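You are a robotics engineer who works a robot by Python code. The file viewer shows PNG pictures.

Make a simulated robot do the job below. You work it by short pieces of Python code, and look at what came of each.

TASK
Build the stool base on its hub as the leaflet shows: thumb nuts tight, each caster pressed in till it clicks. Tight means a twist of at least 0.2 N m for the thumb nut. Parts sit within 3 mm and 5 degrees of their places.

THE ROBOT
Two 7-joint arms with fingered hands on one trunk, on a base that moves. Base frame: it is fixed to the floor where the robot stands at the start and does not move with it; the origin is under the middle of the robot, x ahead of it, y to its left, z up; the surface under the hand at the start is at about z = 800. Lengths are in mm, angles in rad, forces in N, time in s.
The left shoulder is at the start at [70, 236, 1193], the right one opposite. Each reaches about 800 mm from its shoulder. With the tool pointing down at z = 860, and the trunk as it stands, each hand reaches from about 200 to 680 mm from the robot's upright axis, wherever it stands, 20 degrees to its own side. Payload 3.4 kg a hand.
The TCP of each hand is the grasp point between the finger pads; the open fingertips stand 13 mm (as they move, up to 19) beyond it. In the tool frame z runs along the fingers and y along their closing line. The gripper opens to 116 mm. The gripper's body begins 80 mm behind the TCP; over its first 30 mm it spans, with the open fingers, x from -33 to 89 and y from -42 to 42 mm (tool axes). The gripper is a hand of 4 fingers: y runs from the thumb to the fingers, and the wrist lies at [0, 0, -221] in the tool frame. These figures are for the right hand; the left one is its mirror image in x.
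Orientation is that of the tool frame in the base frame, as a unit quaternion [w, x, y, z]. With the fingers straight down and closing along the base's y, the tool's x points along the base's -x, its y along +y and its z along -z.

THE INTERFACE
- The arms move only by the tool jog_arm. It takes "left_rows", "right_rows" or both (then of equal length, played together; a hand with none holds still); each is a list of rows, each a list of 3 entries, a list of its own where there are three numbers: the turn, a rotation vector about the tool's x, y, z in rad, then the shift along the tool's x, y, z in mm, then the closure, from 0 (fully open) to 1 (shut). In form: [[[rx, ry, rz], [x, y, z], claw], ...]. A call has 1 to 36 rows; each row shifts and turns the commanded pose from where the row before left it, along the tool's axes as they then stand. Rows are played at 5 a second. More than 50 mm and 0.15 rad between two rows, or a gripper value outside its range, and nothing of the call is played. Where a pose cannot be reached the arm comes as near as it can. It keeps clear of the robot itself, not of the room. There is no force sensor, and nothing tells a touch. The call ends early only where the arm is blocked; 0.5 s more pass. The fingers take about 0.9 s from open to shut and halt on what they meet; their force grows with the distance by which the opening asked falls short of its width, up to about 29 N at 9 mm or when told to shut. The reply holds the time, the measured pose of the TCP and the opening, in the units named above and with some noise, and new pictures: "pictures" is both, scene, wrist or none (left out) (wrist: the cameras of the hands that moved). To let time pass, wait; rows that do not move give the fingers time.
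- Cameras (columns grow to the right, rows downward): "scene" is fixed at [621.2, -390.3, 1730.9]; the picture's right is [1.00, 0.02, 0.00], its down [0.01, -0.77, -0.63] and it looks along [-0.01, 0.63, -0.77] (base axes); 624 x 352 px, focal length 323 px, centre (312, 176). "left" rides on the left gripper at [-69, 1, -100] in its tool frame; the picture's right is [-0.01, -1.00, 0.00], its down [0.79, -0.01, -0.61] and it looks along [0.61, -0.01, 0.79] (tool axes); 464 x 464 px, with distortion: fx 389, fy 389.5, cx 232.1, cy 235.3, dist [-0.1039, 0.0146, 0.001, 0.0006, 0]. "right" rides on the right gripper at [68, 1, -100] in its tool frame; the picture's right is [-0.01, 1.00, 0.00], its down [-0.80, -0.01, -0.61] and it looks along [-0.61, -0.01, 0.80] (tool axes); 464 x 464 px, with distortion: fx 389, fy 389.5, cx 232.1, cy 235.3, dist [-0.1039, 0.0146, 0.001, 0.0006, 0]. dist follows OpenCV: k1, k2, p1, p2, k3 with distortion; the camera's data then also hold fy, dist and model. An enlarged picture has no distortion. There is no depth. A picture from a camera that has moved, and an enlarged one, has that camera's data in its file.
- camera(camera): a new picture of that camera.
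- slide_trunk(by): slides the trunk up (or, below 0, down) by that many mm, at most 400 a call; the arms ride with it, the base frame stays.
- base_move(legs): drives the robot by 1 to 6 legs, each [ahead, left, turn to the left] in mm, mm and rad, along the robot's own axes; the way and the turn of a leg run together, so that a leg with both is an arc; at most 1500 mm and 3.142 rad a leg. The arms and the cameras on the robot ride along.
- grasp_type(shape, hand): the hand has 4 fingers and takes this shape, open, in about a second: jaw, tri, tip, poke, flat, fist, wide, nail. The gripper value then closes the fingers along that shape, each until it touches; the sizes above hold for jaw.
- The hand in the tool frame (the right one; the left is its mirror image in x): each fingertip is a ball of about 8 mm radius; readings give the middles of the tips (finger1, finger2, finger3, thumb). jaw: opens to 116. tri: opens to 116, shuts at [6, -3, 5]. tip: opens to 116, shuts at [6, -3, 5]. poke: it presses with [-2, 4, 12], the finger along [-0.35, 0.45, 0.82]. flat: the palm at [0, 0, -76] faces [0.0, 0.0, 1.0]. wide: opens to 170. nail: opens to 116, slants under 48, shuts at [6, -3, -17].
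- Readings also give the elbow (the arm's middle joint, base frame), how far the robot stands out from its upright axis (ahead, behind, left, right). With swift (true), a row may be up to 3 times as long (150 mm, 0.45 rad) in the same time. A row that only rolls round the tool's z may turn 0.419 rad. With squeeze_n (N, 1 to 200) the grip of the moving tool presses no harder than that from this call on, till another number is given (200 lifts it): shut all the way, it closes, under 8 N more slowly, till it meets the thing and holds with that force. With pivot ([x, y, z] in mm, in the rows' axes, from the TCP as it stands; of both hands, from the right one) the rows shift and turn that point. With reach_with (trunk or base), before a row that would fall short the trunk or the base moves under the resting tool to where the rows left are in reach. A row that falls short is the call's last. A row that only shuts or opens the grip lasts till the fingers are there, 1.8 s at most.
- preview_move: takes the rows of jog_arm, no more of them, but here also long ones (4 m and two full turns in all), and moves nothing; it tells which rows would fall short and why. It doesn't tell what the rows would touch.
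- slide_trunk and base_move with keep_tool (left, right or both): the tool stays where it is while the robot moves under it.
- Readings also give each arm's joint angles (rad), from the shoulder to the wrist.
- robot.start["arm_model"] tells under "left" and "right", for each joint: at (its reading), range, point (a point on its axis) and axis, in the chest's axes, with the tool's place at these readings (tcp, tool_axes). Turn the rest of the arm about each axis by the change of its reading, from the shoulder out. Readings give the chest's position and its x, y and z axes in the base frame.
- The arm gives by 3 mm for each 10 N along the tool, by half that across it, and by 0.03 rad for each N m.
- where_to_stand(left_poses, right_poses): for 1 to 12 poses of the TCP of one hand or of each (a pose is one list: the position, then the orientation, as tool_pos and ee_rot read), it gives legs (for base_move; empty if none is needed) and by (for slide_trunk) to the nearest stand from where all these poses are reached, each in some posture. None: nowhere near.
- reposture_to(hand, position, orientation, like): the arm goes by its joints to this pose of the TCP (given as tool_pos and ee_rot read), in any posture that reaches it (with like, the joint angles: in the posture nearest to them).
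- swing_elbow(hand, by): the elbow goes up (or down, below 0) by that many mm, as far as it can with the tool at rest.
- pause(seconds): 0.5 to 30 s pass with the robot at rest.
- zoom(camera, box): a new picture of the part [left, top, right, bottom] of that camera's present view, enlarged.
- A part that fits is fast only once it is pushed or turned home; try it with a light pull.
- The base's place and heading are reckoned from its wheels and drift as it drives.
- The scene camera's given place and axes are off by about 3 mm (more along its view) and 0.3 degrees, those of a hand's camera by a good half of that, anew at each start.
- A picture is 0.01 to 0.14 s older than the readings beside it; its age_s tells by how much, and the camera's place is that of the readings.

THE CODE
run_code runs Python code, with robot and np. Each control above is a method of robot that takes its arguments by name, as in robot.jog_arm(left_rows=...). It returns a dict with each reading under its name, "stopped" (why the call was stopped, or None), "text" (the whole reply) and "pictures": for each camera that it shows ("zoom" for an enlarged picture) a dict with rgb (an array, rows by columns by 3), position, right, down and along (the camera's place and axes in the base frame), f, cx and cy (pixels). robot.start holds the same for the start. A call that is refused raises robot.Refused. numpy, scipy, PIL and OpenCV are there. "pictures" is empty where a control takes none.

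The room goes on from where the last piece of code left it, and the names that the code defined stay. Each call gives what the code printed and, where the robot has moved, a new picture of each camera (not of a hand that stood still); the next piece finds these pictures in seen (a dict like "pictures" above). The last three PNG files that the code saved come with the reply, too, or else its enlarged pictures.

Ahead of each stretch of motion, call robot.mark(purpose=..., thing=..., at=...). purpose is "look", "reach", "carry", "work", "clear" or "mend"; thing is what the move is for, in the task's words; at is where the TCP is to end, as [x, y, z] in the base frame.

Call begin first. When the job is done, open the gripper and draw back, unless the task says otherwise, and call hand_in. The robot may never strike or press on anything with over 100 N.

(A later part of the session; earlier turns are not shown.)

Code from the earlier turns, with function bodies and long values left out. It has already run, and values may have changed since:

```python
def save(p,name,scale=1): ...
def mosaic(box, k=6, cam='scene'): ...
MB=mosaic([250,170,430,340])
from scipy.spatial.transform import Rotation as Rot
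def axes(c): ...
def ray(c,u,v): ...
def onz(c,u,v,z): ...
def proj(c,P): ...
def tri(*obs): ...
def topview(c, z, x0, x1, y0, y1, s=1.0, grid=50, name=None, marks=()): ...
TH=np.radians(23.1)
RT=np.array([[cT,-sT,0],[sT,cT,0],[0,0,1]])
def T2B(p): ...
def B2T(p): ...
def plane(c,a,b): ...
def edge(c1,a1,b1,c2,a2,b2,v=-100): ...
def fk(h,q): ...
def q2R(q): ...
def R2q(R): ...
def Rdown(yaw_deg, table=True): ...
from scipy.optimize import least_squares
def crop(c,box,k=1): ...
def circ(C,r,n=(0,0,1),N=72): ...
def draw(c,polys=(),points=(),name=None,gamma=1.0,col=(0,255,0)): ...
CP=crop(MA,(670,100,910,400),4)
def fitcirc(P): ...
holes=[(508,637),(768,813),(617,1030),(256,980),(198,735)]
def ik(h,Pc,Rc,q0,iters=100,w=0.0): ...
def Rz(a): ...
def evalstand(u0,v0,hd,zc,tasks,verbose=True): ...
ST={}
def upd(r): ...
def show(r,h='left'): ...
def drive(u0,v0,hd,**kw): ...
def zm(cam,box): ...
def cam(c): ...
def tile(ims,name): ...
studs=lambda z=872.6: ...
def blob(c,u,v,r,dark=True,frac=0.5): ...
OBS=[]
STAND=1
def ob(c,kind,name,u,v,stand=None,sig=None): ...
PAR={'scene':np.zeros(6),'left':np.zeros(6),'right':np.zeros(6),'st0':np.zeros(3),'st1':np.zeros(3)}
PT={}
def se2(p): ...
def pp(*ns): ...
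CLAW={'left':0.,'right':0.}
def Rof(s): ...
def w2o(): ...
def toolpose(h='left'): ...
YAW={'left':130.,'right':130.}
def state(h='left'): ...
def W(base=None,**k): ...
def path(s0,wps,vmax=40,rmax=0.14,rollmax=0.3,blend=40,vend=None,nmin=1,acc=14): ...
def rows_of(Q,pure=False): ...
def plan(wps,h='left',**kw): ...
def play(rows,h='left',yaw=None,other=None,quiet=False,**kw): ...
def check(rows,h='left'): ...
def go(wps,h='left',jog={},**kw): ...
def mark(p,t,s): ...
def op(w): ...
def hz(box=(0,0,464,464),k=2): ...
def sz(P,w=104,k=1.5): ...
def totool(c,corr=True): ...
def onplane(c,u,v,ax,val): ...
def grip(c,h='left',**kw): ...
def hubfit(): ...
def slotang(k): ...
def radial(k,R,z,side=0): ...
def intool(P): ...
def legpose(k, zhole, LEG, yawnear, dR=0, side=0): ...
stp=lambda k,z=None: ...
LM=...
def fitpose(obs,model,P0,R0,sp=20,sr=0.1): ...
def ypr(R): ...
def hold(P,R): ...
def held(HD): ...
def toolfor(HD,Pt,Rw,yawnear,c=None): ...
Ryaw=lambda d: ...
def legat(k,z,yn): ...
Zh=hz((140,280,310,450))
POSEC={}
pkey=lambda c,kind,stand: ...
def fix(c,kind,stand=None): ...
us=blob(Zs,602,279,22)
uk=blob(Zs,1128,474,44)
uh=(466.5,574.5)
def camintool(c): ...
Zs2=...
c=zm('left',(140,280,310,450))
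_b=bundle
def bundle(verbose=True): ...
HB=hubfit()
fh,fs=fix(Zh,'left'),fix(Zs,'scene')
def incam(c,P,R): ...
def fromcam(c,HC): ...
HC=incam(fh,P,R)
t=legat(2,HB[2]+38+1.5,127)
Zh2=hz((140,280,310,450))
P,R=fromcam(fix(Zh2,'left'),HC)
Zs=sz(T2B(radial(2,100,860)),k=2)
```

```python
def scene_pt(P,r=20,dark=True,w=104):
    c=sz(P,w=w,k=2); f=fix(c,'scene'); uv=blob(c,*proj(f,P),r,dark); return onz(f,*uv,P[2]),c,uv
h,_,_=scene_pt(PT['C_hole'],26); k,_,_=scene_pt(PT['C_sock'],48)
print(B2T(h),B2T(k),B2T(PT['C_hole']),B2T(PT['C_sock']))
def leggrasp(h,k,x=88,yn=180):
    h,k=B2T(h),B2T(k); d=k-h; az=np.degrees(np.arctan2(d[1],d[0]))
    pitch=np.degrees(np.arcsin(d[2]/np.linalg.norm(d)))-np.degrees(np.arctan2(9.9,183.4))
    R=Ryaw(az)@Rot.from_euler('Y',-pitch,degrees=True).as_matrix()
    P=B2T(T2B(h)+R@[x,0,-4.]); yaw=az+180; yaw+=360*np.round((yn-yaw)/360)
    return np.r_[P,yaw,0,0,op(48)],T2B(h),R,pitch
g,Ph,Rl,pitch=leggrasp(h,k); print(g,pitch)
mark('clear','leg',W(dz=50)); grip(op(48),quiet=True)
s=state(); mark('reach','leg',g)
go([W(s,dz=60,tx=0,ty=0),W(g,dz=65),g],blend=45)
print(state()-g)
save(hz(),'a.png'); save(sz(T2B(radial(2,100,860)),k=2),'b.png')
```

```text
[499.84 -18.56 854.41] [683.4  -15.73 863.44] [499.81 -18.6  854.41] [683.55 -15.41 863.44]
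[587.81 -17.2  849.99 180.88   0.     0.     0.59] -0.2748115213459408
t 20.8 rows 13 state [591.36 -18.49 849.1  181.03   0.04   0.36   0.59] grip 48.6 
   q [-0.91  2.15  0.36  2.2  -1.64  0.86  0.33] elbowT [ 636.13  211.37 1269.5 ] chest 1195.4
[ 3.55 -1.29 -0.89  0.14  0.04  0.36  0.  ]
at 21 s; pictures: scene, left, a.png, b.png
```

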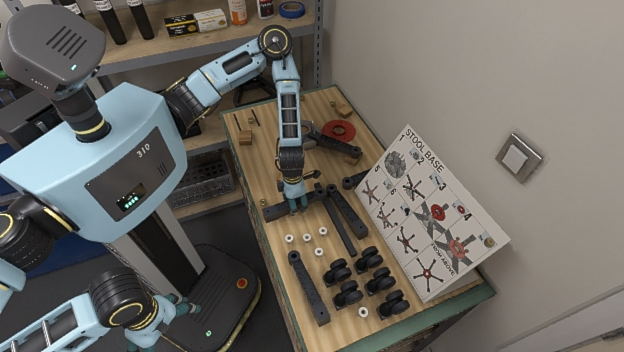

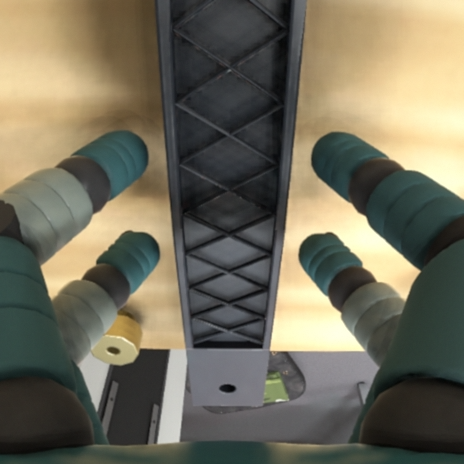

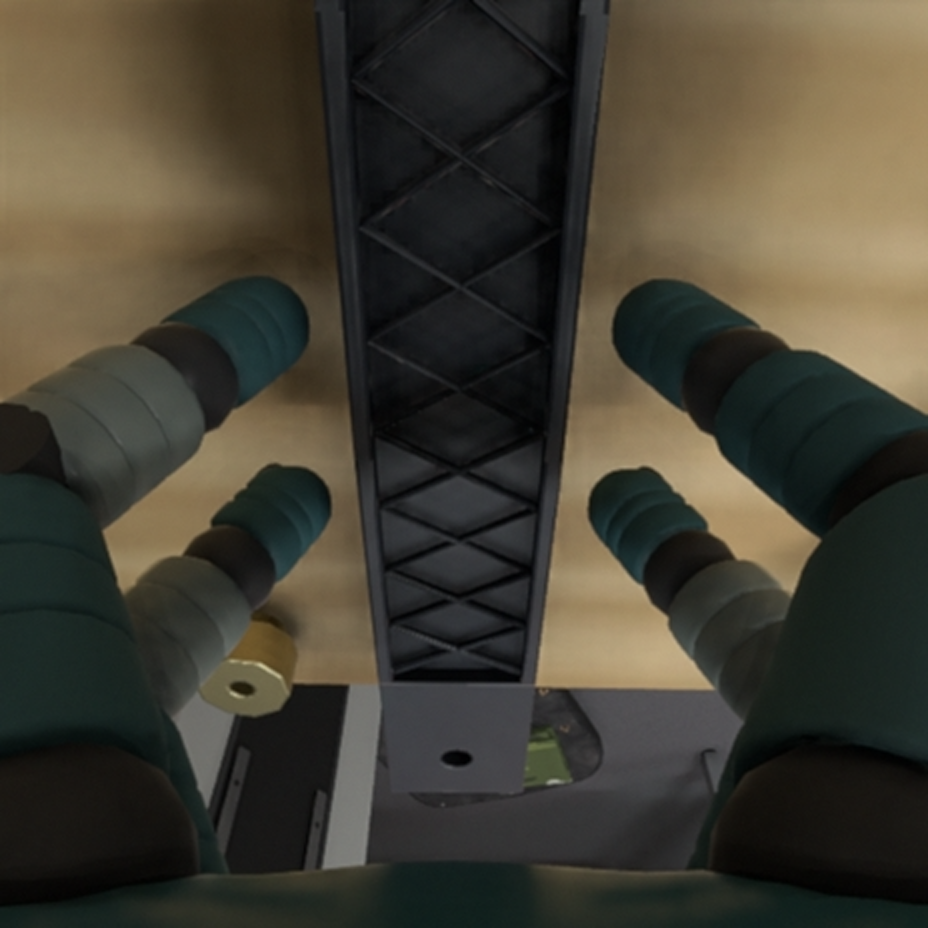

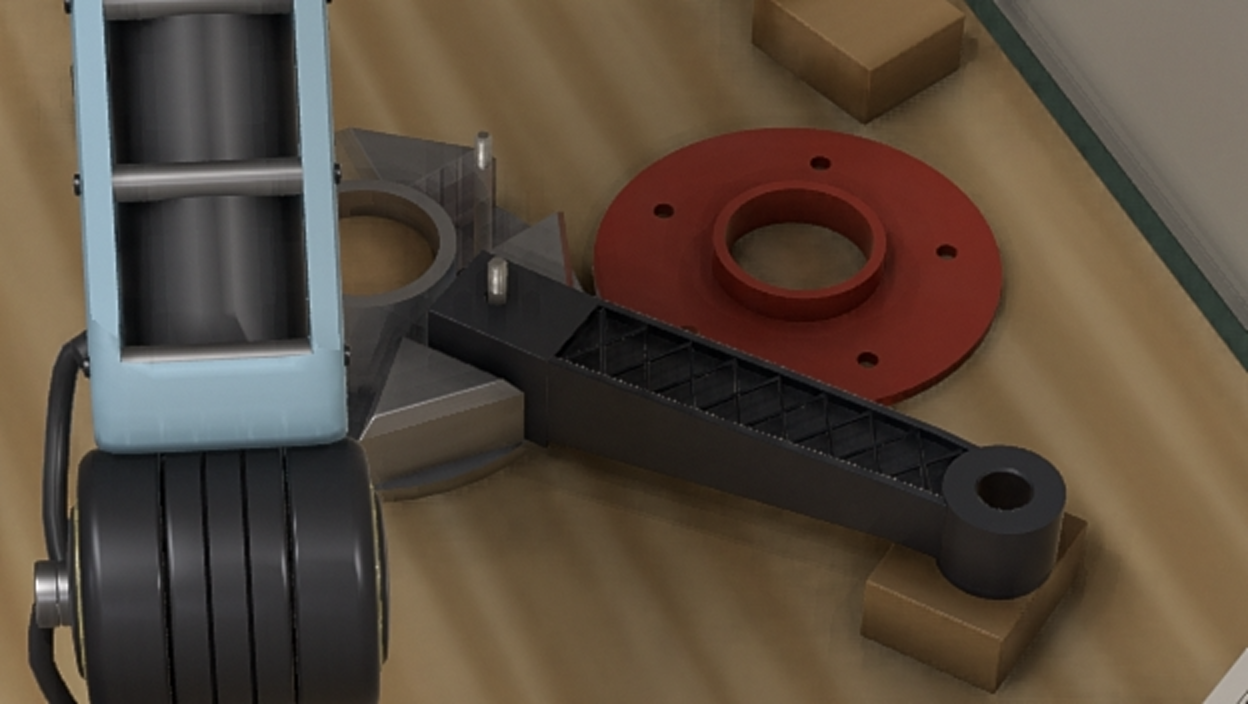

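```python
# dead-reckoned commanded pose, tied to the readings by a rigid fit
TRK={'P':None,'R':None,'log':[]}
def meas(h='left'):
    R,t=se2(PAR['st%d'%STAND]); return R@np.array(ST[h+'_tool_pos'])+t,R@q2R(ST[h+'_ee_rot'])
def trk_reset():
    TRK['P'],TRK['R']=meas(); TRK['log']=[(TRK['P'].copy(),TRK['R'].copy(),*meas())]
def cmdpose():
    L=TRK['log'][-12:]; c=np.mean([l[0] for l in L],0)
    def res(x):
        Rr=Rot.from_rotvec(x[3:]); out=[]
        for P,R,Pm,Rm in L: out+=list((Rr.apply(P-c)+c+x[:3]-Pm)/1.2)+list((Rr*Rot.from_matrix(R@Rm.T)).as_rotvec()/0.004)
        return out
    x=least_squares(res,np.zeros(6),loss='soft_l1',f_scale=1.5).x; Rr=Rot.from_rotvec(x[3:]).as_matrix()
    return Rr@(TRK['P']-c)+c+x[:3],Rr@TRK['R']
def tostate(P,R,h='left'):
    e=Rot.from_matrix(Rdown(0).T@R).as_euler('ZXY',degrees=True); yaw=-e[0]; yaw+=360*np.round((YAW[h]-yaw)/360)
    return np.r_[B2T(P),yaw,e[1],e[2],CLAW[h]]
def mstate(h='left'): return tostate(*meas(h),h)
def toolpose(h='left'): return cmdpose() if h=='left' else meas(h)
def state(h='left'): return tostate(*toolpose(h),h)
def play(rows,h='left',yaw=None,other=None,quiet=False,free=True,**kw):
    ok=True
    for i in range(0,len(rows),36):
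        a={h+'_rows':rows[i:i+36]}
        if other: a['right_rows']=other[i:i+36]
        r=upd(robot.jog_arm(pictures='none',**a,**kw))
        if r['stopped'] or 'short' in r['text']: print('!!',r['text']); ok=False; break
    CLAW[h]=rows[-1][2]
    if yaw is not None: YAW[h]=yaw
    if h=='left':
        for rv,dp,c in rows: TRK['P']=TRK['P']+TRK['R']@np.array(dp); TRK['R']=TRK['R']@Rot.from_rotvec(rv).as_matrix()
        if not ok: trk_reset()
        elif free and any(np.any(r_[0]) or np.any(r_[1]) for r_ in rows): TRK['log'].append((TRK['P'].copy(),TRK['R'].copy(),*meas()))
    if not quiet: print('t',ST['t'],'rows',len(rows),'cmd',state(h)[:6],'meas-cmd',(mstate(h)-state(h))[:6],'grip',ST[h+'_grip_width'],'\n   q',np.array(ST[h+'_joint angles']),'elbowT',B2T(ST[h+'_elbow']).round(),'chest',ST['chest position'][2])
    if not ok: raise RuntimeError('move ended early')
    return r
trk_reset()
Zs=sz(T2B(radial(2,100,860)),k=2); fs=fix(Zs,'scene')
ph=[onz(fs,*blob(Zs,*uv,20),818.2) for uv in [(820,162),(946,251),(867,359),(663,210)]]
c,r_,e=fitcirc(ph); print('plate',B2T([*c,0]),r_,e,[np.degrees(np.arctan2(*(p[:2]-c)[::-1])-TH) for p in ph])
print('plate was',B2T([*fitcirc([onz(fix(CP,'scene'),*p,818.2) for p in holes])[0],0]))
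S2k=onz(fs,*blob(Zs,1004,489,44),870.7); print('socket 2',B2T(S2k),radial(2,235.5,870.7))
Zh=hz((140,280,310,450))
ob(Zh,'left','C_hole',*blob(Zh,*proj(fix(Zh,'left'),PT['C_hole']),70))
grip(1.0); print(ST['left_fingertips'])
Zh=hz((140,280,310,450)); save(Zh,'a.png')
Zs=sz(toolpose()[0],k=2); save(Zs,'b.png')
```

```text
plate [891.97 274.06   0.  ] 52.101617775304724 0.06255805220371258 [np.float64(55.79450119049992), np.float64(-16.29948510351333), np.float64(-87.96841939121575), np.float64(127.86000676877401)]
plate was [918.17 258.55   0.  ]
socket 2 [880.35 106.65 870.7 ] [881.03 107.04 870.7 ]
t 22.2 rows 1 cmd [591.36 -18.49 849.1  181.03   0.04   0.36] meas-cmd [ 0.18 -0.08 -0.3   0.    0.    0.  ] grip 28.3 
   q [-0.92  2.15  0.36  2.2  -1.64  0.86  0.33] elbowT [ 636.  211. 1270.] chest 1195.4
[[-18.9, 21.7, 5.4], [18.4, 22.3, 4.0], [19.4, -20.8, 3.8], [-18.7, -20.8, 4.9]]
at 22 s; pictures: scene, left, a.png, b.png
```

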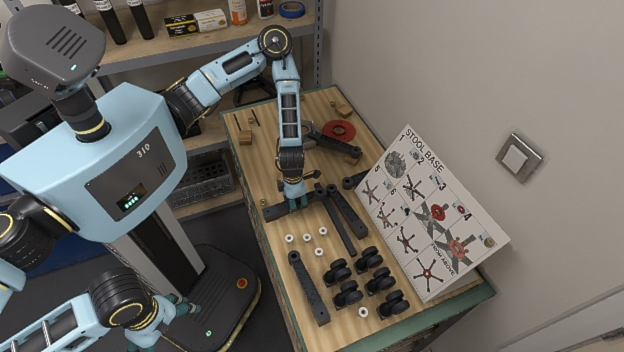

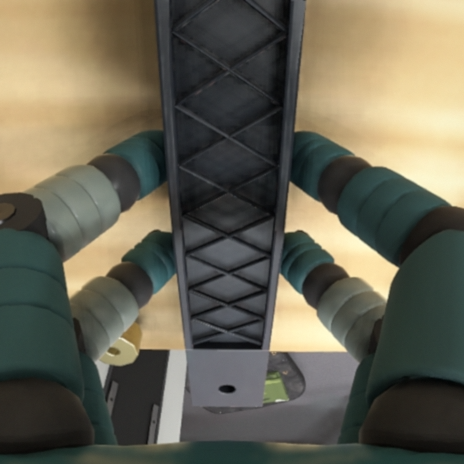

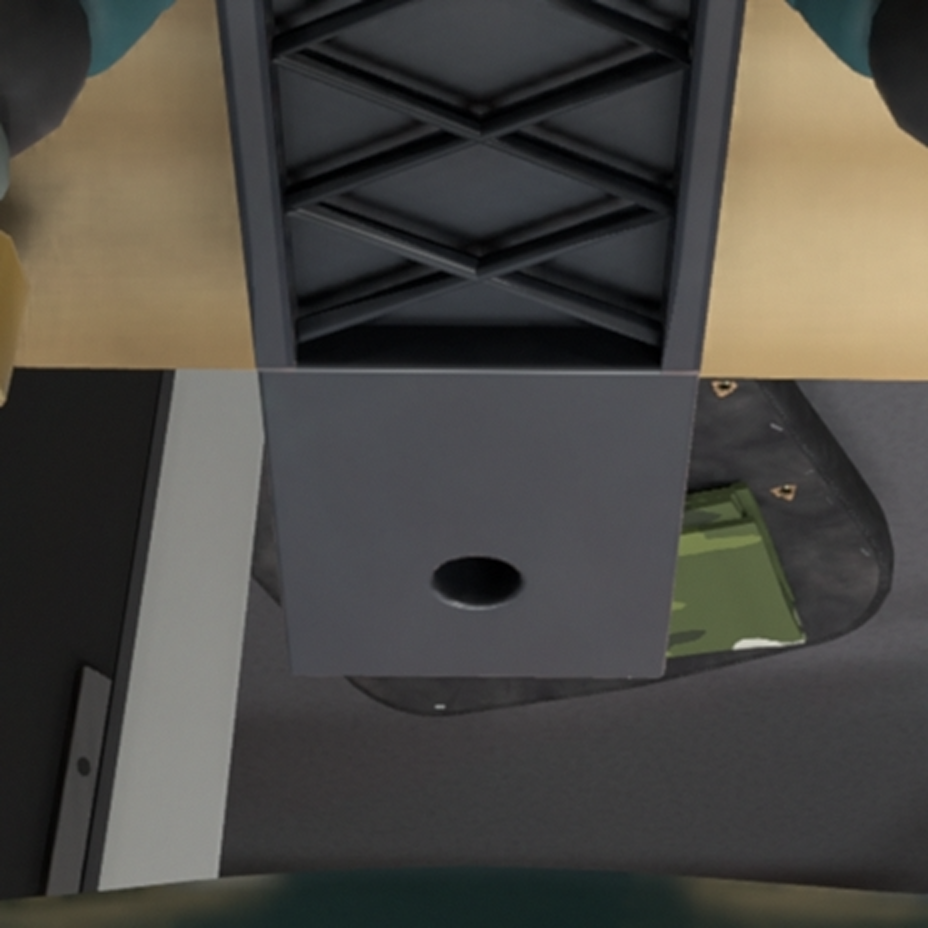

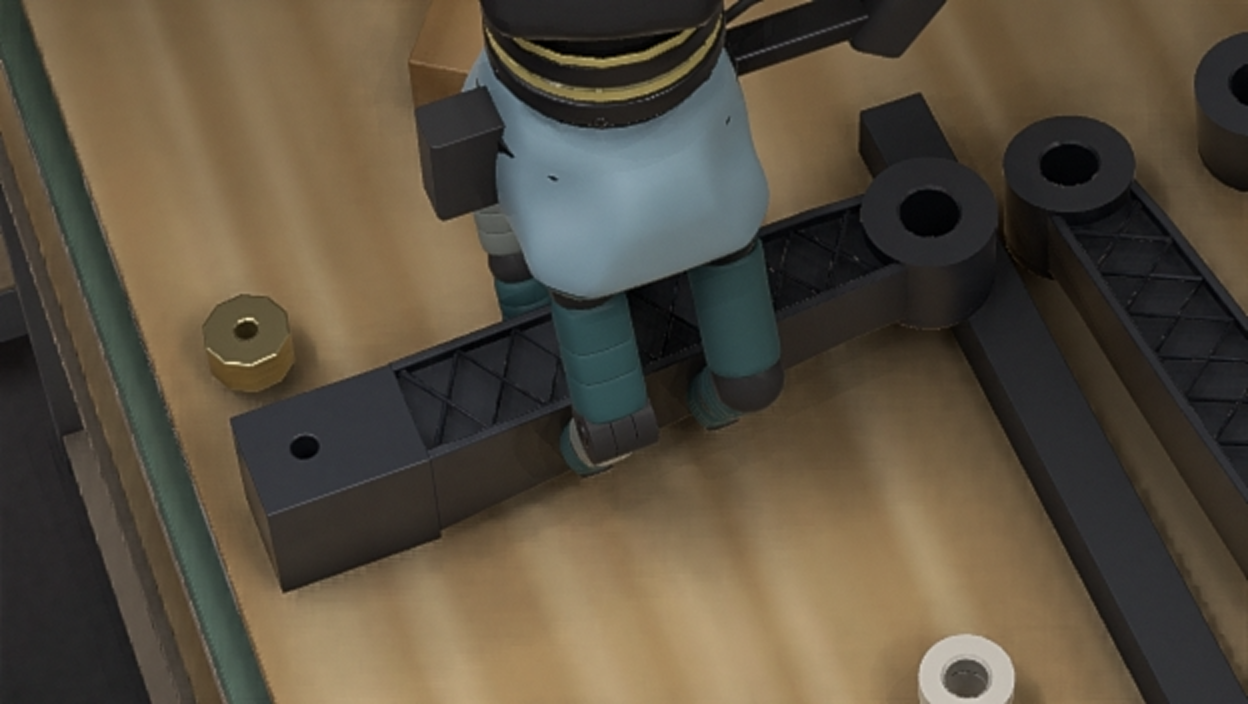

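```python
fh,fs=fix(Zh,'left'),fix(Zs,'scene')
us=blob(Zs,304,447,26); uk=blob(Zs,929,211,48)
P,R=fitpose([(fh,'hole',477.5,582.5),(fh,'c1',293,676),(fh,'c2',663,678),(fh,'r1',259,369),(fh,'r2',699,374),(fs,'hole',*us),(fs,'sock',*uk),(fs,'c1',231,419),(fs,'c2',268,516),(fs,'b2',284,592)],LM,Ph,Rl)
print(B2T(P),ypr(R)); HD=hold(P,R); print(HD[0])
t=legat(3,HB[2]+38+6,54); print(t)
s=state(); mark('carry','leg',legat(3,861,54))
go([W(s,z=t[2]+22),W(t,dz=22),t],blend=40)
def legview(k):
    global Zh,Zs,Zw
    Zh=hz((130,270,320,460)); P,R=held(HD)
    draw(fix(Zh,'left'),points=[stp(j) for j in range(1,6)]+[PT[n] for n in ('N2','N3')]+[P],name='a.png')
    Zs=sz(P+R@[60,0,-20],k=2); draw(fix(Zs,'scene'),points=[P,P+R@LM['sock'],stp(k)],name='b.png')
legview(3)
```

```text
fit resid [0.9 0.9 0.6 2.7 1.  0.9 1.9 1.5 1.5 2.3]
[499.79 -17.67 853.73] [ 0.92  0.25 -0.21]
[91.56  2.47 -4.06]
[656.03 181.79 916.56  54.34  -0.17   0.11   1.  ]
Traceback (most recent call last):
  File "code33", line 8, in <module>
    go([W(s,z=t[2]+22),W(t,dz=22),t],blend=40)
    ~~^^^^^^^^^^^^^^^^^^^^^^^^^^^^^^^^^^^^^^^^
  File "code18", line 68, in go
    return play(rows,h,Q[-1][3],**jog)
  File "code32", line 27, in play
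    r=upd(robot.jog_arm(pictures='none',**a,**kw))
          ~~~~~~~~~~~~~^^^^^^^^^^^^^^^^^^^^^^^^^^
Refused: row 4 steps farther than a row can; nothing moved
at 22 s; pictures: scene
```

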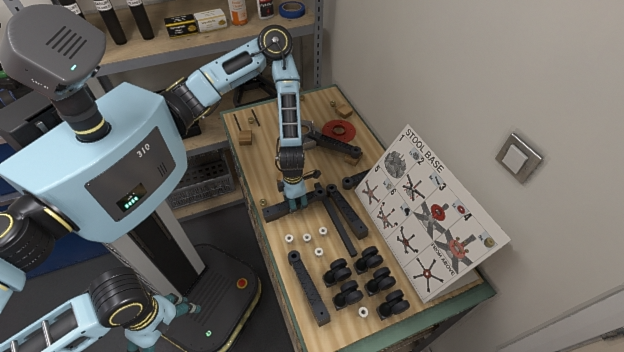

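```python
_p=path
def path(s0,wps,**kw):
    kw.setdefault('rollmax',0.145); kw.setdefault('rmax',0.145); return _p(s0,wps,**kw)
go([W(s,z=t[2]+20),W(t,dz=20),t],blend=40)
def legview(k):
    global Zh,Zs,Zw
    Zh=hz((130,270,320,460)); P,R=held(HD)
    draw(fix(Zh,'left'),points=[stp(j) for j in range(1,6)]+[PT[n] for n in ('N2','N3')]+[P],name='a.png')
    Zs=sz(P+R@[60,0,-20],k=2); draw(fix(Zs,'scene'),points=[P,P+R@LM['sock'],stp(k)],name='b.png')
legview(3)
```

```text
t 27.2 rows 19 cmd [654.84 182.49 917.54  54.57  -0.23   0.19] meas-cmd [-0.27  0.47  0.76  0.15 -0.07  0.  ] grip 28.5 
   q [ 0.52  2.25 -1.1   2.32 -1.39  0.86 -2.73] elbowT [ 504.  372. 1332.] chest 1192.7
at 27 s; pictures: scene, left, a.png, b.png
```

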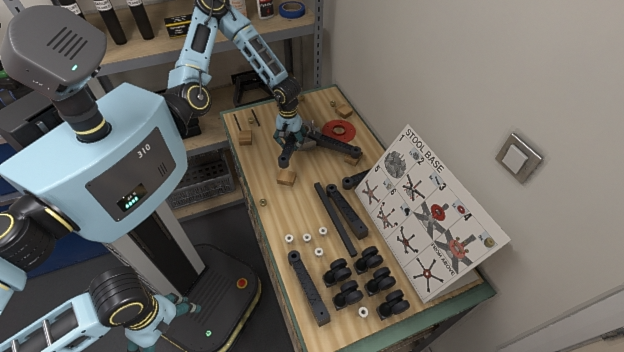

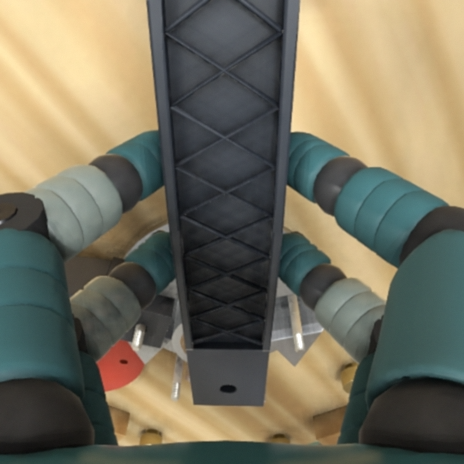

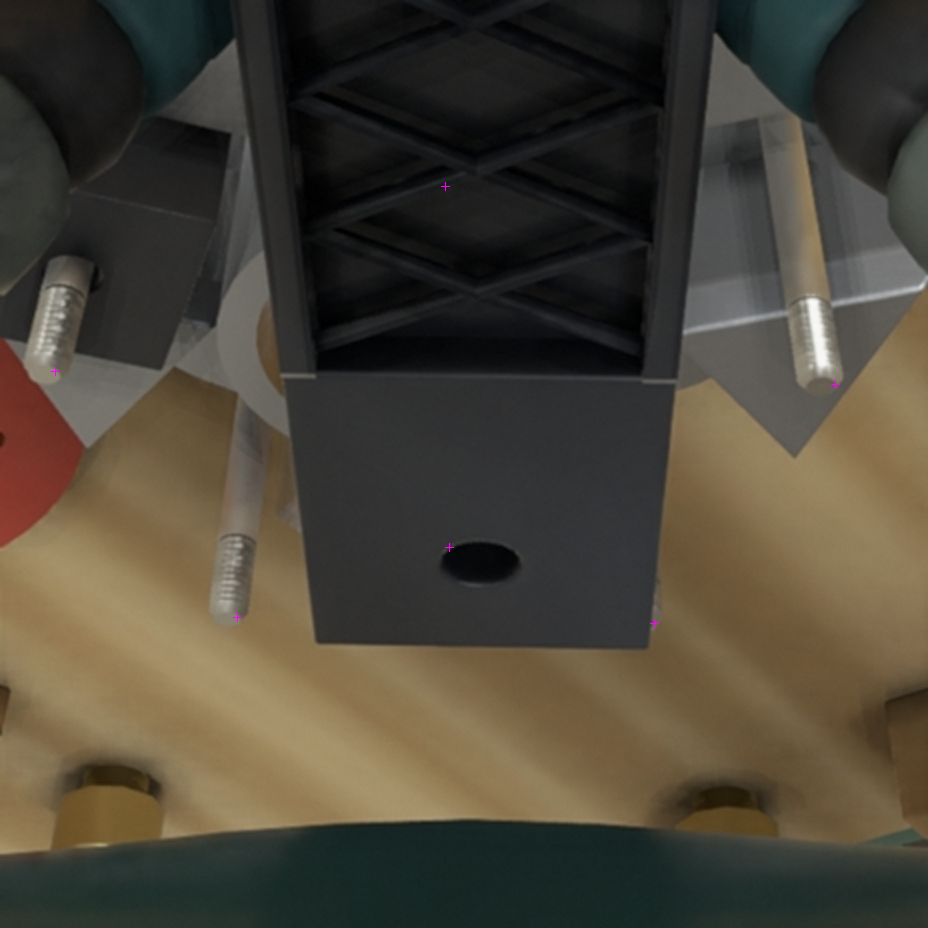

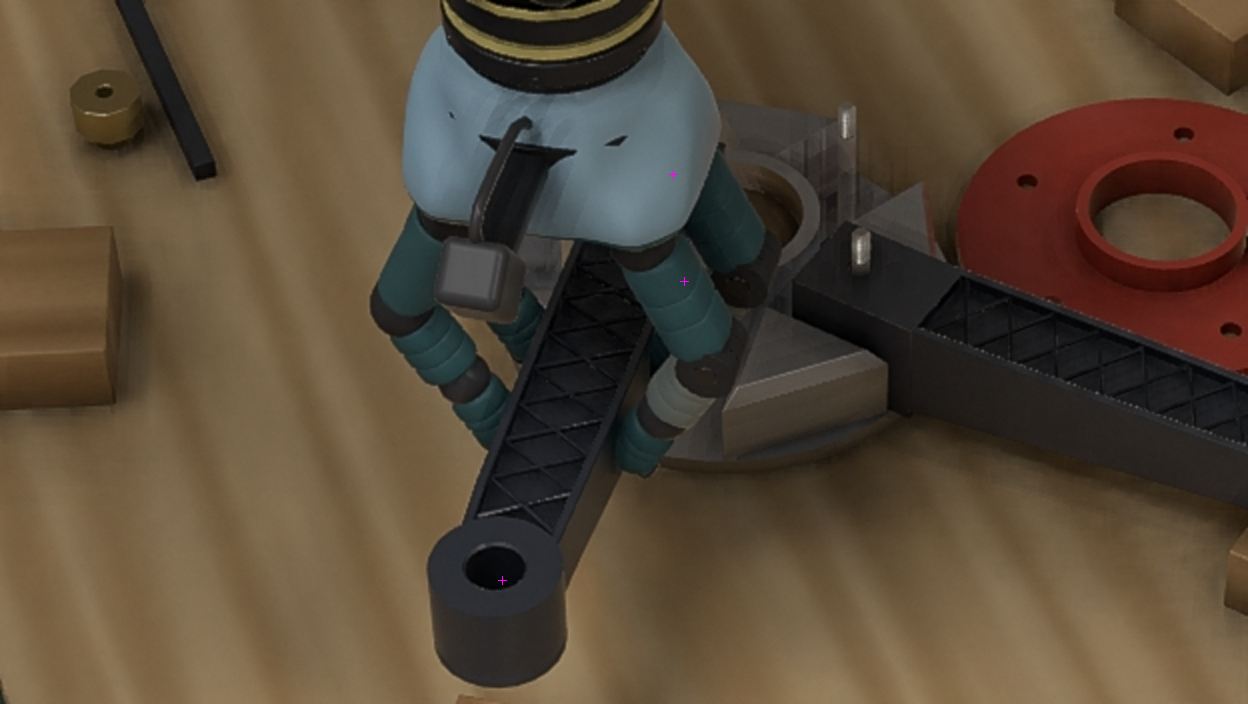

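```python
c=zm('left',(130,270,320,460))
for cc in (Zh,seen['left'],c):
    P,R=meas(); print(cc['position'],R.T@(cc['position']-P),1e3*Rot.from_matrix(R.T@axes(cc)@np.linalg.inv(axes(dict(right=[-0.0092,-1,0],down=[0.7945,-0.007,-0.607],along=[0.607,-0.0055,0.7945])))).as_rotvec())
def fkw():
    p,R,_,_=fk('left',ST['left_joint angles']); C=np.array(ST['chest axes']).T; U,_,Vt=np.linalg.svd(C); C=U@Vt
    return np.array(ST['chest position'])+C@p,C@R
P,R=meas(); p,Rf=fkw(); print('fk-meas',R.T@(p-P),1e3*Rot.from_matrix(R.T@Rf).as_rotvec())
for h in ('left','right'):
    s0=robot.start; cc=s0['pictures'][h]; R=q2R(s0[h+'_ee_rot']); print(h,R.T@(cc['position']-np.array(s0[h+'_tool_pos'])),np.round(R.T@axes(cc),4).tolist())
for o in OBS:
    if o['name']=='C_hole' and o['kind']=='left': print(o['c']['position'])
R=Rof([591.36,-18.49,849.1,181.03,0.04,0.36]); print(R.T@(o['c']['position']-T2B([591.36,-18.49,849.1])))
print(ST['chest position'],ST['chest axes'],ST['robot x, y, heading'])
```

```text
[ 515.7  359.8 1018.1] [ -66.57    0.04 -100.03] [-0.71  0.6  -0.03]
[ 515.7  359.8 1018.1] [ -66.57    0.04 -100.03] [-0.71  0.6  -0.03]
[ 515.7  359.8 1018.1] [ -66.57    0.04 -100.03] [-0.71  0.6  -0.03]
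fk-meas [-0.85 -2.42 -0.23] [-2.96  0.96 -1.22]
left [ -67.7    2.1 -101.6] [[-0.0086, 0.7959, 0.6054], [-1.0, -0.0073, -0.0046], [0.0007, -0.6054, 0.7959]]
right [  69.3    0.1 -101. ] [[-0.0092, -0.7952, -0.6063], [1.0, -0.0086, -0.0039], [-0.0021, -0.6063, 0.7952]]
[ 608.   284.3 1254.1]
[614.6 246.2 949.9]
[ -69.98    2.48 -101.24]
[110.0, 124.4, 1192.7] [[0.8954, -0.4453, -0.0014], [0.4453, 0.8954, -0.0007], [0.0016, 0.0, 1.0]] [109.5, 123.9, -0.463]
at 27 s; pictures: 165_zoom.png
```

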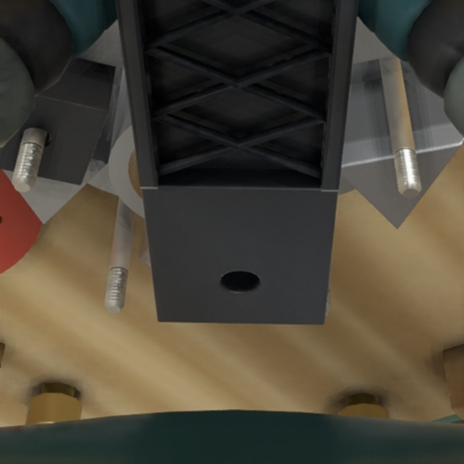

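```python
DD=[([608,284.3,1254.1],np.array([546.4,312,1151.9]),q2R([-0.001,0.229,0.973,-0.001])),
([631.9,197.6,1017.1],T2B([589.5,-66.95,915]),Rof([0,0,0,180.22,-0.09,-0.14])),
([767,444.8,1039.2],np.array([707.8,477.1,938.3]),q2R([-0.002,0.253,0.967,0.002])),
([751,451.5,1013.7],T2B([824.9,174.99,913.6]),Rof([0,0,0,126.41,-0.65,0.65])),
([614.6,246.2,949.9],T2B([591.36,-18.49,849.1]),Rof([0,0,0,181.03,0.04,0.36])),
(c['position'],*meas())]
for cp,P,R in DD: print(np.array(cp)-P-R@[-69,1,-100],R.T@(np.array(cp)-P))
A=np.vstack([np.c_[R[:2,:2],np.eye(2)] for cp,P,R in DD]); b=np.concatenate([(np.array(cp)-P-R@[0,0,-101])[:2] for cp,P,R in DD])
x=np.linalg.lstsq(A,b,rcond=None)[0]; print(x,(A@x-b).reshape(-1,2))
for n,uv in [('stud2',(47,376)),('stud4',(821,386)),('stud1',(229,618))]: ob(Zh,'left',n,*uv)
ob(Zs,'scene','N2',104,91,sig=0.0003)
bundle(2); HB=hubfit()
fh,fs=fix(Zh,'left'),fix(Zs,'scene'); uk=blob(Zs,495,566,48)
P,R=fitpose([(fh,'hole',481,564),(fh,'c1',316,643),(fh,'c2',648,648),(fh,'r1',284,375),(fh,'r2',676,381),(fs,'sock',*uk)],LM,*held(HD))
print(B2T(P),ypr(R),slotang(3),'bottom',B2T(P+R@[0,0,-38]),'stud',radial(3,HB[4],HB[2]))
print(incam(fh,P,R)[0],HC[0])
```

```text
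[-0.84  2.03  2.31] [ -67.34    2.44 -102.31]
[ 0.59 -0.09  1.93] [ -69.51    0.68 -101.93]
[-1.73  1.11  1.24] [ -66.94    1.12 -101.23]
[0.53 2.59 0.88] [ -68.13    3.51 -100.85]
[0.29 1.75 1.24] [ -69.98    2.48 -101.24]
[-0.43  2.58  0.03] [ -66.57    0.04 -100.03]
[-68.33   0.07   0.46   2.14] [[ 0.29 -0.42]
 [-0.39  1.11]
 [ 1.16  0.55]
 [-1.11 -0.93]
 [-0.06 -0.73]
 [ 0.12  0.41]]
scene [-0.84 -1.94 -3.11] mrad [ 0.7  -0.16  0.48]
left [ 0.44 -0.93 -0.02] mrad [ 0.45 -0.72 -0.02]
right [0.63 0.32 0.97] mrad [0.15 0.12 0.43]
st0 [-0.6 -0.7] mrad [2.35]
st1 [0. 0.] mrad [0.]
left 1 [ 515.7  359.8 1018.1] [ 0.38 -0.15 -0.47] [-0.21  0.69  0.5 ]
left 1 [ 608.   284.3 1254.1] [-0.32 -0.18 -0.33] [ 1.46 -0.65 -0.55]
left 1 [614.6 246.2 949.9] [ 0.63  0.34 -0.13] [-0.42  0.66 -0.26]
left 1 [ 631.9  197.6 1017.1] [-0.4  -0.55  0.92] [ 0.6  -0.5   0.07]
left 1 [ 751.   451.5 1013.7] [ 0.44  0.71 -0.  ] [-0.79  0.25  0.21]
left 1 [ 767.   444.8 1039.2] [-0.51 -0.57  0.07] [-0.22 -1.05  0.01]
right 0 [ 403.8   47.4 1188.5] [-0.15 -0.09  0.34] [ 0.11 -0.31 -0.62]
right 1 [ 489.2  -13.8 1187.6] [ 0.44  0.24 -0.19] [0.01 0.41 0.99]
rms mm 0.24 worst [('N2', 'scene', 0.86), ('Br2L', 'scene', 0.83), ('Bcorner_top', 'scene', 0.66)]
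hub [742.62 296.59 877.1   18.22  51.98] rms 0.15821675408371502
  fit resid [0.5 0.4 0.4 0.6 0.8 0.8]
[707.69 258.67 923.04] [-124.89   -0.81   -0.57] -125.77778256326246 bottom [707.07 258.44 885.05] stud [712.23 254.42 877.1 ]
[ -1.79  69.38 173.05] [ -3.26  70.26 176.44]
at 27 s; pictures: none, as the robot has not moved
```

```python
OFF=np.array([0.3,1.8,1.0]); MNT=np.array([-68.6,0.6,-100.3])
MR_=Rot.from_matrix(np.mean([R_.T@axes(cc) for cc,R_ in [(robot.start['pictures']['left'],q2R(robot.start['left_ee_rot'])),(c,meas()[1])]],0)).as_matrix()
def meas(h='left'):
    R,t=se2(PAR['st%d'%STAND]); return R@(np.array(ST[h+'_tool_pos'])+OFF)+t,R@q2R(ST[h+'_ee_rot'])
def camtool(c):
    # tool pose from a hand picture, with its fitted per-picture correction
    A=axes(c); p=np.array(c['position'],float); m=POSEC.get(pkey(c,'left',STAND),np.zeros(6))
    p=p+A@m[:3]; A=A@Rot.from_rotvec(m[3:]).as_matrix(); R,t=se2(PAR['st%d'%STAND])
    Rt=R@A@MR_.T; return R@p+t-Rt@MNT,Rt
def logcam(c): TRK['log'].append((TRK['P'].copy(),TRK['R'].copy(),*camtool(c)))
TRK['log']=[(a,b,P_+OFF,R_) for a,b,P_,R_ in TRK['log']]
logcam(Zh); print(state(),tostate(*camtool(Zh)),mstate())
HD=hold(P,R); HC=incam(fh,P,R); print(HD[0])
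t=legat(3,HB[2]+38+2.5,54); print(t-state())
go([W(t,dz=3),t],vmax=6,blend=2)
legview(3)
```

```text
[655.37 184.38 918.51  54.65  -0.24   0.22   1.  ] [654.74 185.02 918.42  54.74  -0.25   0.29   1.  ] [655.55 184.5  919.3   54.72  -0.31   0.2    1.  ]
[90.88 -0.29 -4.18]
[ 3.48 -3.4  -6.73 -0.9  -0.57  0.82  0.  ]
t 27.9 rows 2 cmd [658.59 181.1  911.91  53.71  -0.79   1.01] meas-cmd [-0.85  0.39  0.39 -0.14  0.07 -0.11] grip 28.5 
   q [ 0.5   2.23 -1.09  2.32 -1.43  0.85 -2.71] elbowT [ 511.  367. 1331.] chest 1192.7
at 28 s; pictures: scene, left, a.png, b.png
```

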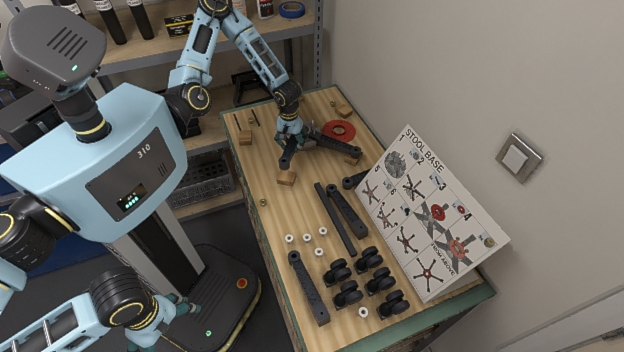

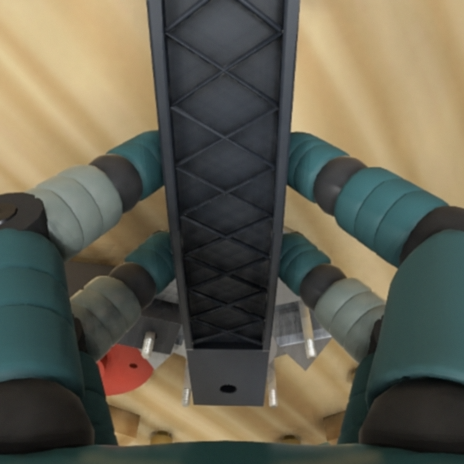

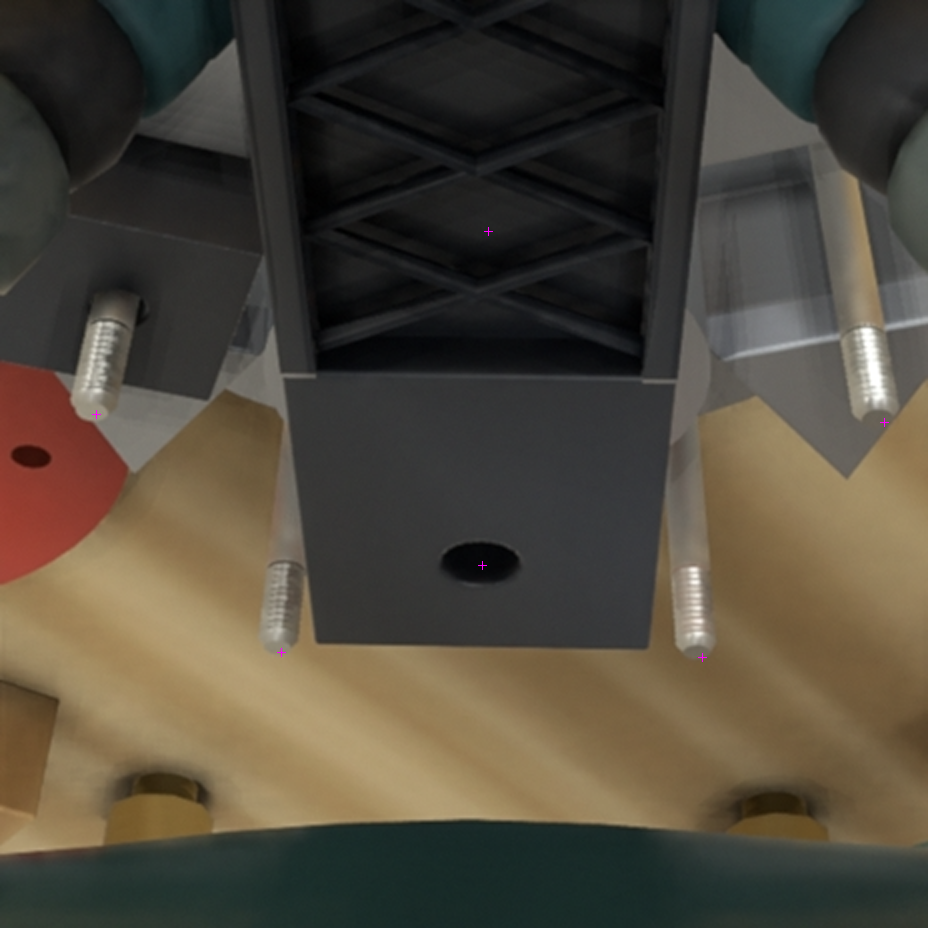

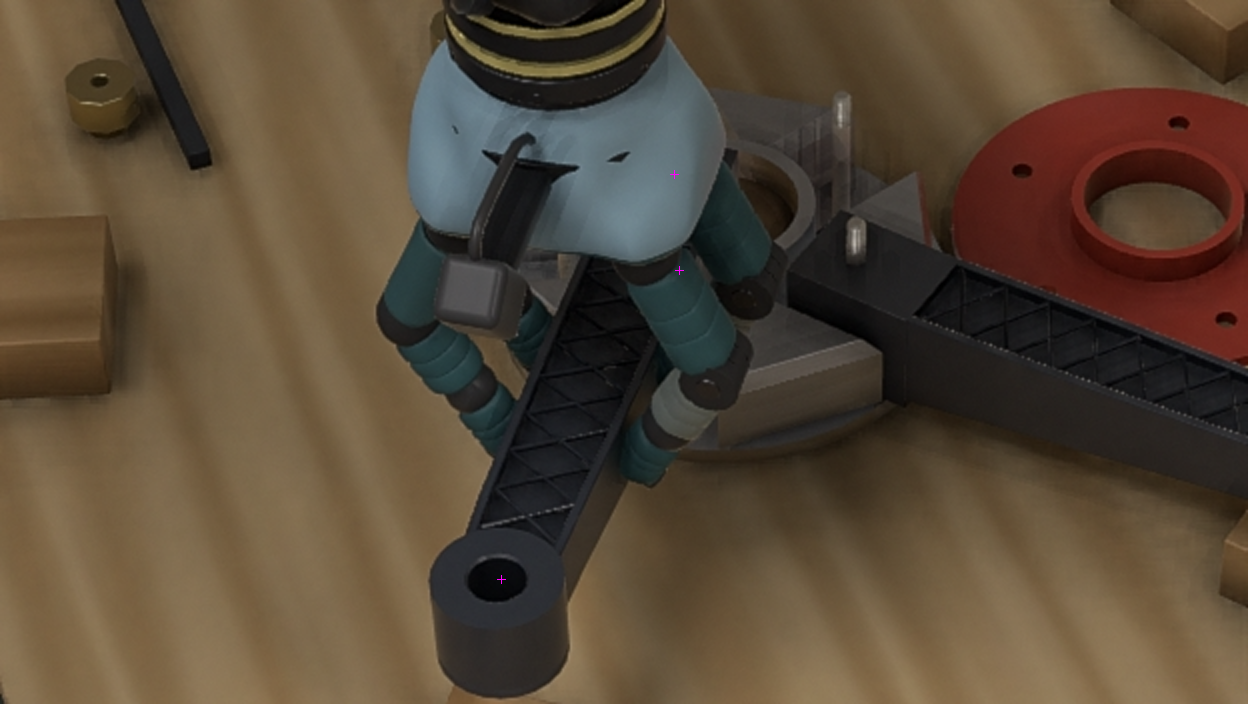

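```python
for n,uv in [('stud2',(92,413)),('stud4',(876,418)),('stud1',(279,649)),('stud5',(696,651.5))]: ob(Zh,'left',n,*uv)
bundle(); HB=hubfit(); logcam(Zh)
def corners(c,Ph,Rl,uvs):
    out=[]
    for uv in uvs:
        o,d=ray(c,*uv); o=Rl.T@(o-Ph); d=Rl.T@d; out.append(o-d*o[2]/d[2])
    return np.array(out)[:,:2]
RL=lambda y,p,r:RT@Rot.from_euler('ZYX',[y,p,r],degrees=True).as_matrix()
for n,ang in [('Bheld',(-53.12,-0.6,-0.3)),('Bheld2',(-54.39,-0.17,0.14))]:
    o=[o for o in OBS if o['name']==n and o['kind']=='left'][0]
    print(n,corners(fix(o['c'],'left'),PT[n],RL(*ang),[(467,574.5),(281,660),(649,669),(252,365),(685,376)]).round(2).tolist())
o=[o for o in OBS if o['name']=='B_hole' and o['kind']=='left'][-1]
print(corners(fix(o['c'],'left'),PT['B_hole'],RL(0.1,0,0),[(472,806.5),(364,878),(579,880),(353,653),(595,655)]).round(2).tolist())
fh,fs=fix(Zh,'left'),fix(Zs,'scene'); uk=blob(Zs,497,578,48)
P,R=fitpose([(fh,'hole',481,564),(fh,'c1',316,643),(fh,'c2',648,648),(fh,'r1',284,375),(fh,'r2',676,381),(fs,'sock',*uk)],LM,*held(HD))
print(B2T(P),ypr(R),slotang(3),'bottom',B2T(P+R@[0,0,-38]),'stud',radial(3,HB[4],HB[2]))
```

```text
rms mm 0.23 worst [('N2', 'scene', 0.87), ('Br2L', 'scene', 0.83), ('Bcorner_top', 'scene', 0.66)]
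hub [742.82 296.42 877.04  18.25  51.95] rms 0.1633445764782797
Bheld [[-0.05, 0.01], [-15.14, 16.92], [-15.57, -16.81], [29.64, 16.99], [29.26, -16.77]]
Bheld2 [[-0.08, -0.02], [-15.36, 16.86], [-15.43, -16.87], [29.49, 17.04], [29.41, -16.72]]
[[-0.01, 0.17], [-16.0, 16.83], [-16.01, -16.76], [29.7, 16.96], [29.76, -16.44]]
  fit resid [0.6 0.6 0.7 1.  1.2 1.5]
[711.56 254.33 918.29] [-125.98   -0.12   -0.27] -125.75330266202694 bottom [711.37 254.37 880.29] stud [712.46 254.26 877.04]
at 28 s; pictures: none, as the robot has not moved
```

```python
LM.update(c1=(-15.5,16.87,0),c2=(-15.5,-16.87,0),r1=(29.5,16.87,0),r2=(29.5,-16.87,0),b1=(-15.5,16.87,-39),b2=(-15.5,-16.87,-39))
P,R=fitpose([(fh,'hole',481,564),(fh,'c1',316,643),(fh,'c2',648,648),(fh,'r1',284,375),(fh,'r2',676,381),(fs,'sock',*uk)],LM,*held(HD))
print(B2T(P),ypr(R),slotang(3),'bottom',B2T(P+R@[0,0,-39]),'stud',radial(3,HB[4],HB[2]))
HD=hold(P,R); HC=incam(fh,P,R)
t=legat(3,HB[2]+39,54); print(t-state())
def seat(k,t):
    u0=blob(hz((130,270,320,460)),*proj(fix(Zh,'left'),fromcam(fix(Zh,'left'),HC)[0]),60)
    go([t,W(t,dz=-9)],vmax=6,blend=1,jog=dict(free=False))
    u1=blob(hz((130,270,320,460)),*u0,60); print('hole in picture',u0,u1)
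    if np.hypot(u1[0]-u0[0],u1[1]-u0[1])>12: print('NOT ENTERED'); return False
    go(W(t,dz=-(HB[2]+39-860.0)),vmax=12,acc=8,jog=dict(free=False)); return True
if np.linalg.norm((t-state())[:2])<2.5: seat(3,t)
legview(3)
```

```text
fit resid [0.4 0.5 0.5 0.3 0.4 0.6]
[712.05 254.98 917.64] [-126.07    0.15   -0.2 ] -125.75330266202694 bottom [712.01 255.14 878.64] stud [712.46 254.26 877.04]
[ 0.82 -1.04 -1.36  0.31 -0.2  -0.15  0.  ]
t 28.8 rows 2 cmd [659.16 180.22 901.72  54.02  -0.95   0.82] meas-cmd [-0.99 -0.53 -0.32  0.05 -0.16  0.2 ] grip 28.5 
   q [ 0.47  2.2  -1.1   2.31 -1.48  0.82 -2.66] elbowT [ 517.  366. 1325.] chest 1192.7
hole in picture (479.72100034258307, 562.0263103802672) (479.82252326217844, 562.0202517788724)
t 30.4 rows 5 cmd [659.16 180.22 854.68  54.02  -0.95   0.82] meas-cmd [-1.41 -0.25  2.62  0.12 -0.16  0.2 ] grip 28.9 
   q [ 0.39  2.07 -1.14  2.25 -1.63  0.75 -2.56] elbowT [ 546.  356. 1298.] chest 1192.7
at 30 s; pictures: scene, left, a.png, b.png
```

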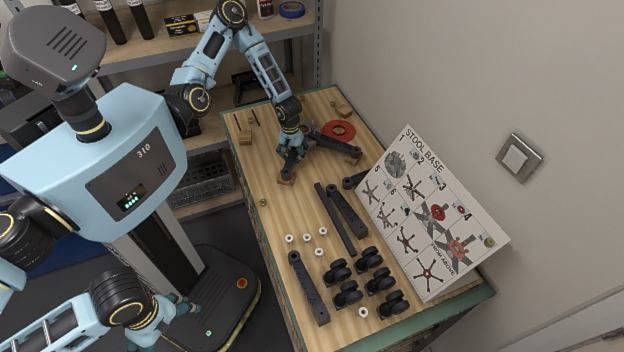

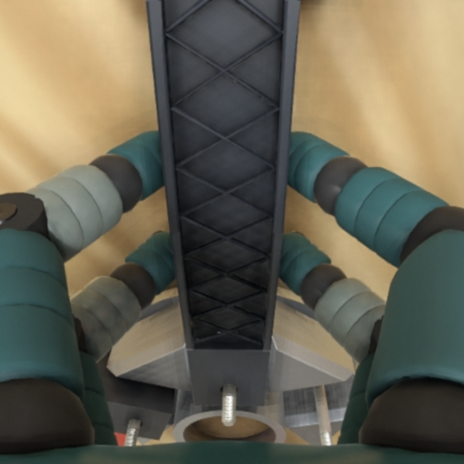

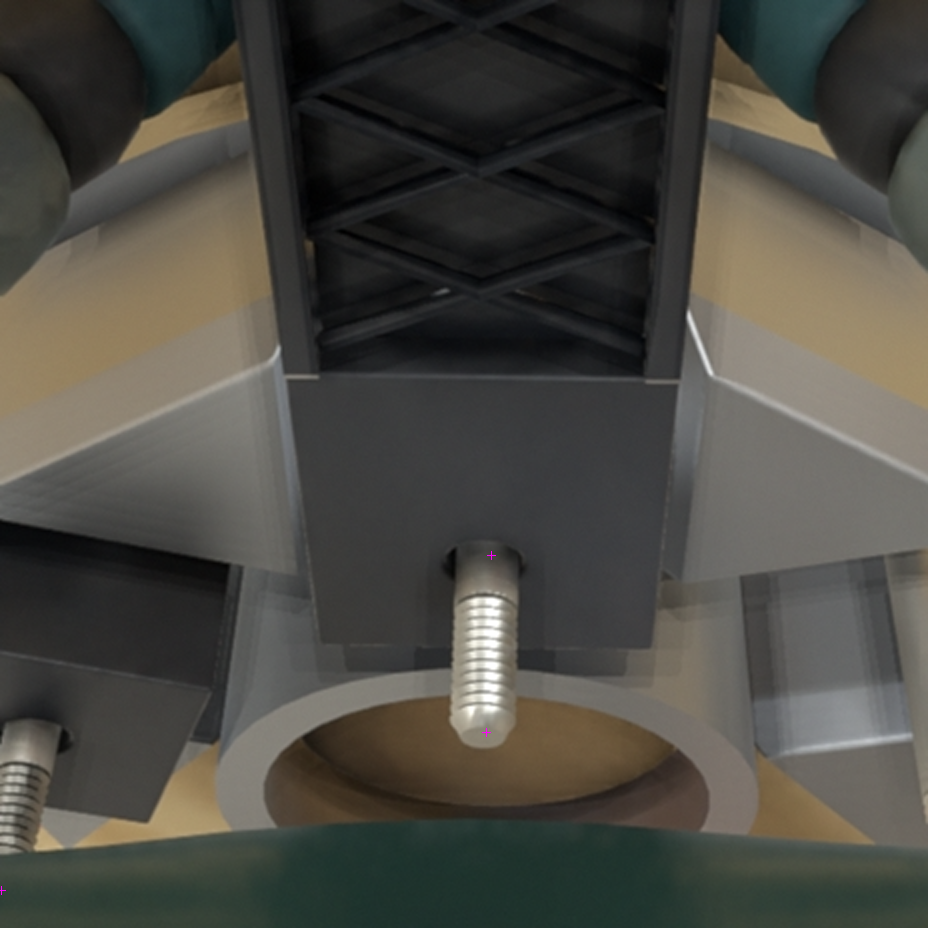

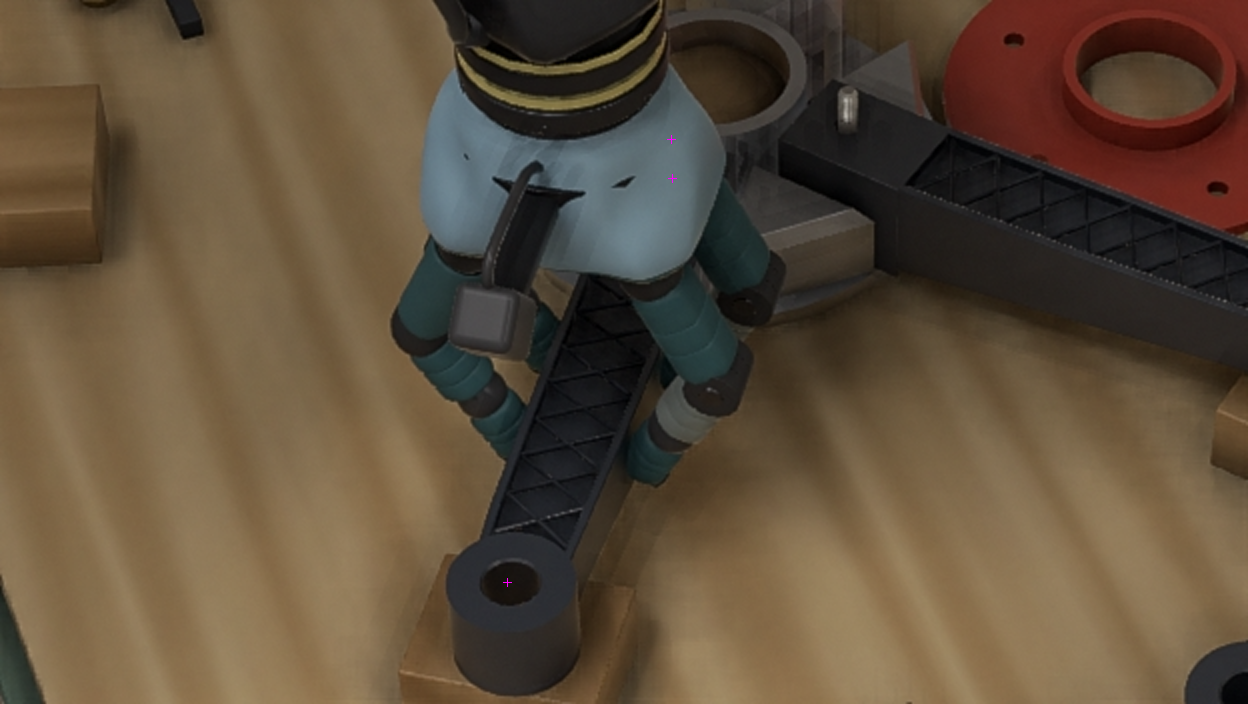

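```python
pp('A_hole','A_sock','D_hole','B_hole','B_sock','h1bot','Bcorner_bot')
zh,zk=PT['A_hole'][2],PT['A_sock'][2]
h,_,_=scene_pt(np.r_[PT['D_hole'][:2],zh],26); k,_,_=scene_pt(onz(fix(MB,'scene'),489,106,zk),48)
print(B2T(h),B2T(k),np.linalg.norm(h-k))
def leggrasp(h,k,x=90,yn=180,roll=0,w=48,dz=-4.):
    d=B2T(k-h); az=np.degrees(np.arctan2(d[1],d[0]))
    pitch=np.degrees(np.arcsin(d[2]/np.linalg.norm(d)))-np.degrees(np.arctan2(9.9,183.4))
    R=Ryaw(az)@Rot.from_euler('Y',-pitch,degrees=True).as_matrix()
    Rt=R@np.diag([-1.,1,-1])@Rot.from_euler('X',roll,degrees=True).as_matrix()
    s=tostate(h+R@[x,0,dz+5]-Rt@[0,0,5]+R@[0,0,-10],Rt); s[3]+=360*np.round((yn-s[3])/360); s[6]=op(w)
    return s,h,R,pitch
g,Ph,Rl,pitch=leggrasp(h,k,yn=275); print(g,pitch)
def back(s,d): 
    s=np.array(s); s[:3]-=B2T(Rof(s)[:,2])*d; return s
mark('clear','leg',W(dz=50)); grip(op(48),quiet=True)
s=state(); mark('reach','leg',g)
go([W(s,dz=65,tx=0,ty=0),back(g,70),g],blend=40)
save(hz(),'a.png'); save(sz(toolpose()[0],k=2),'b.png')
```

```text
A_hole [ 537.46 -374.23  857.48]
   A_sock [ 526.64 -191.61  846.04]
   D_hole [ 750.64 -185.87  858.06]
   B_hole [495.49 -68.84 854.53]
   B_sock [678.84 -68.73 864.23]
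   h1bot [ 583.82 -305.5   814.83]
   Bcorner_bot [479.8  -85.73 817.39]
[ 750.88 -185.67  857.48] [733.37  -3.43 846.04] 183.4452584448921
[742.37 -97.15 843.06 275.49   0.     6.67   0.59] -6.665374236557217
t 38.4 rows 31 cmd [741.7  -97.31 843.47 275.43  -0.04   6.68] meas-cmd [-1.77 -0.32  5.53 -0.   -0.32 -0.32] grip 48.1 
   q [ 0.6   0.83 -0.55  1.51 -2.14  1.6   1.28] elbowT [ 602.  198. 1046.] chest 1194.3
at 38 s; pictures: scene, left, a.png, b.png
```

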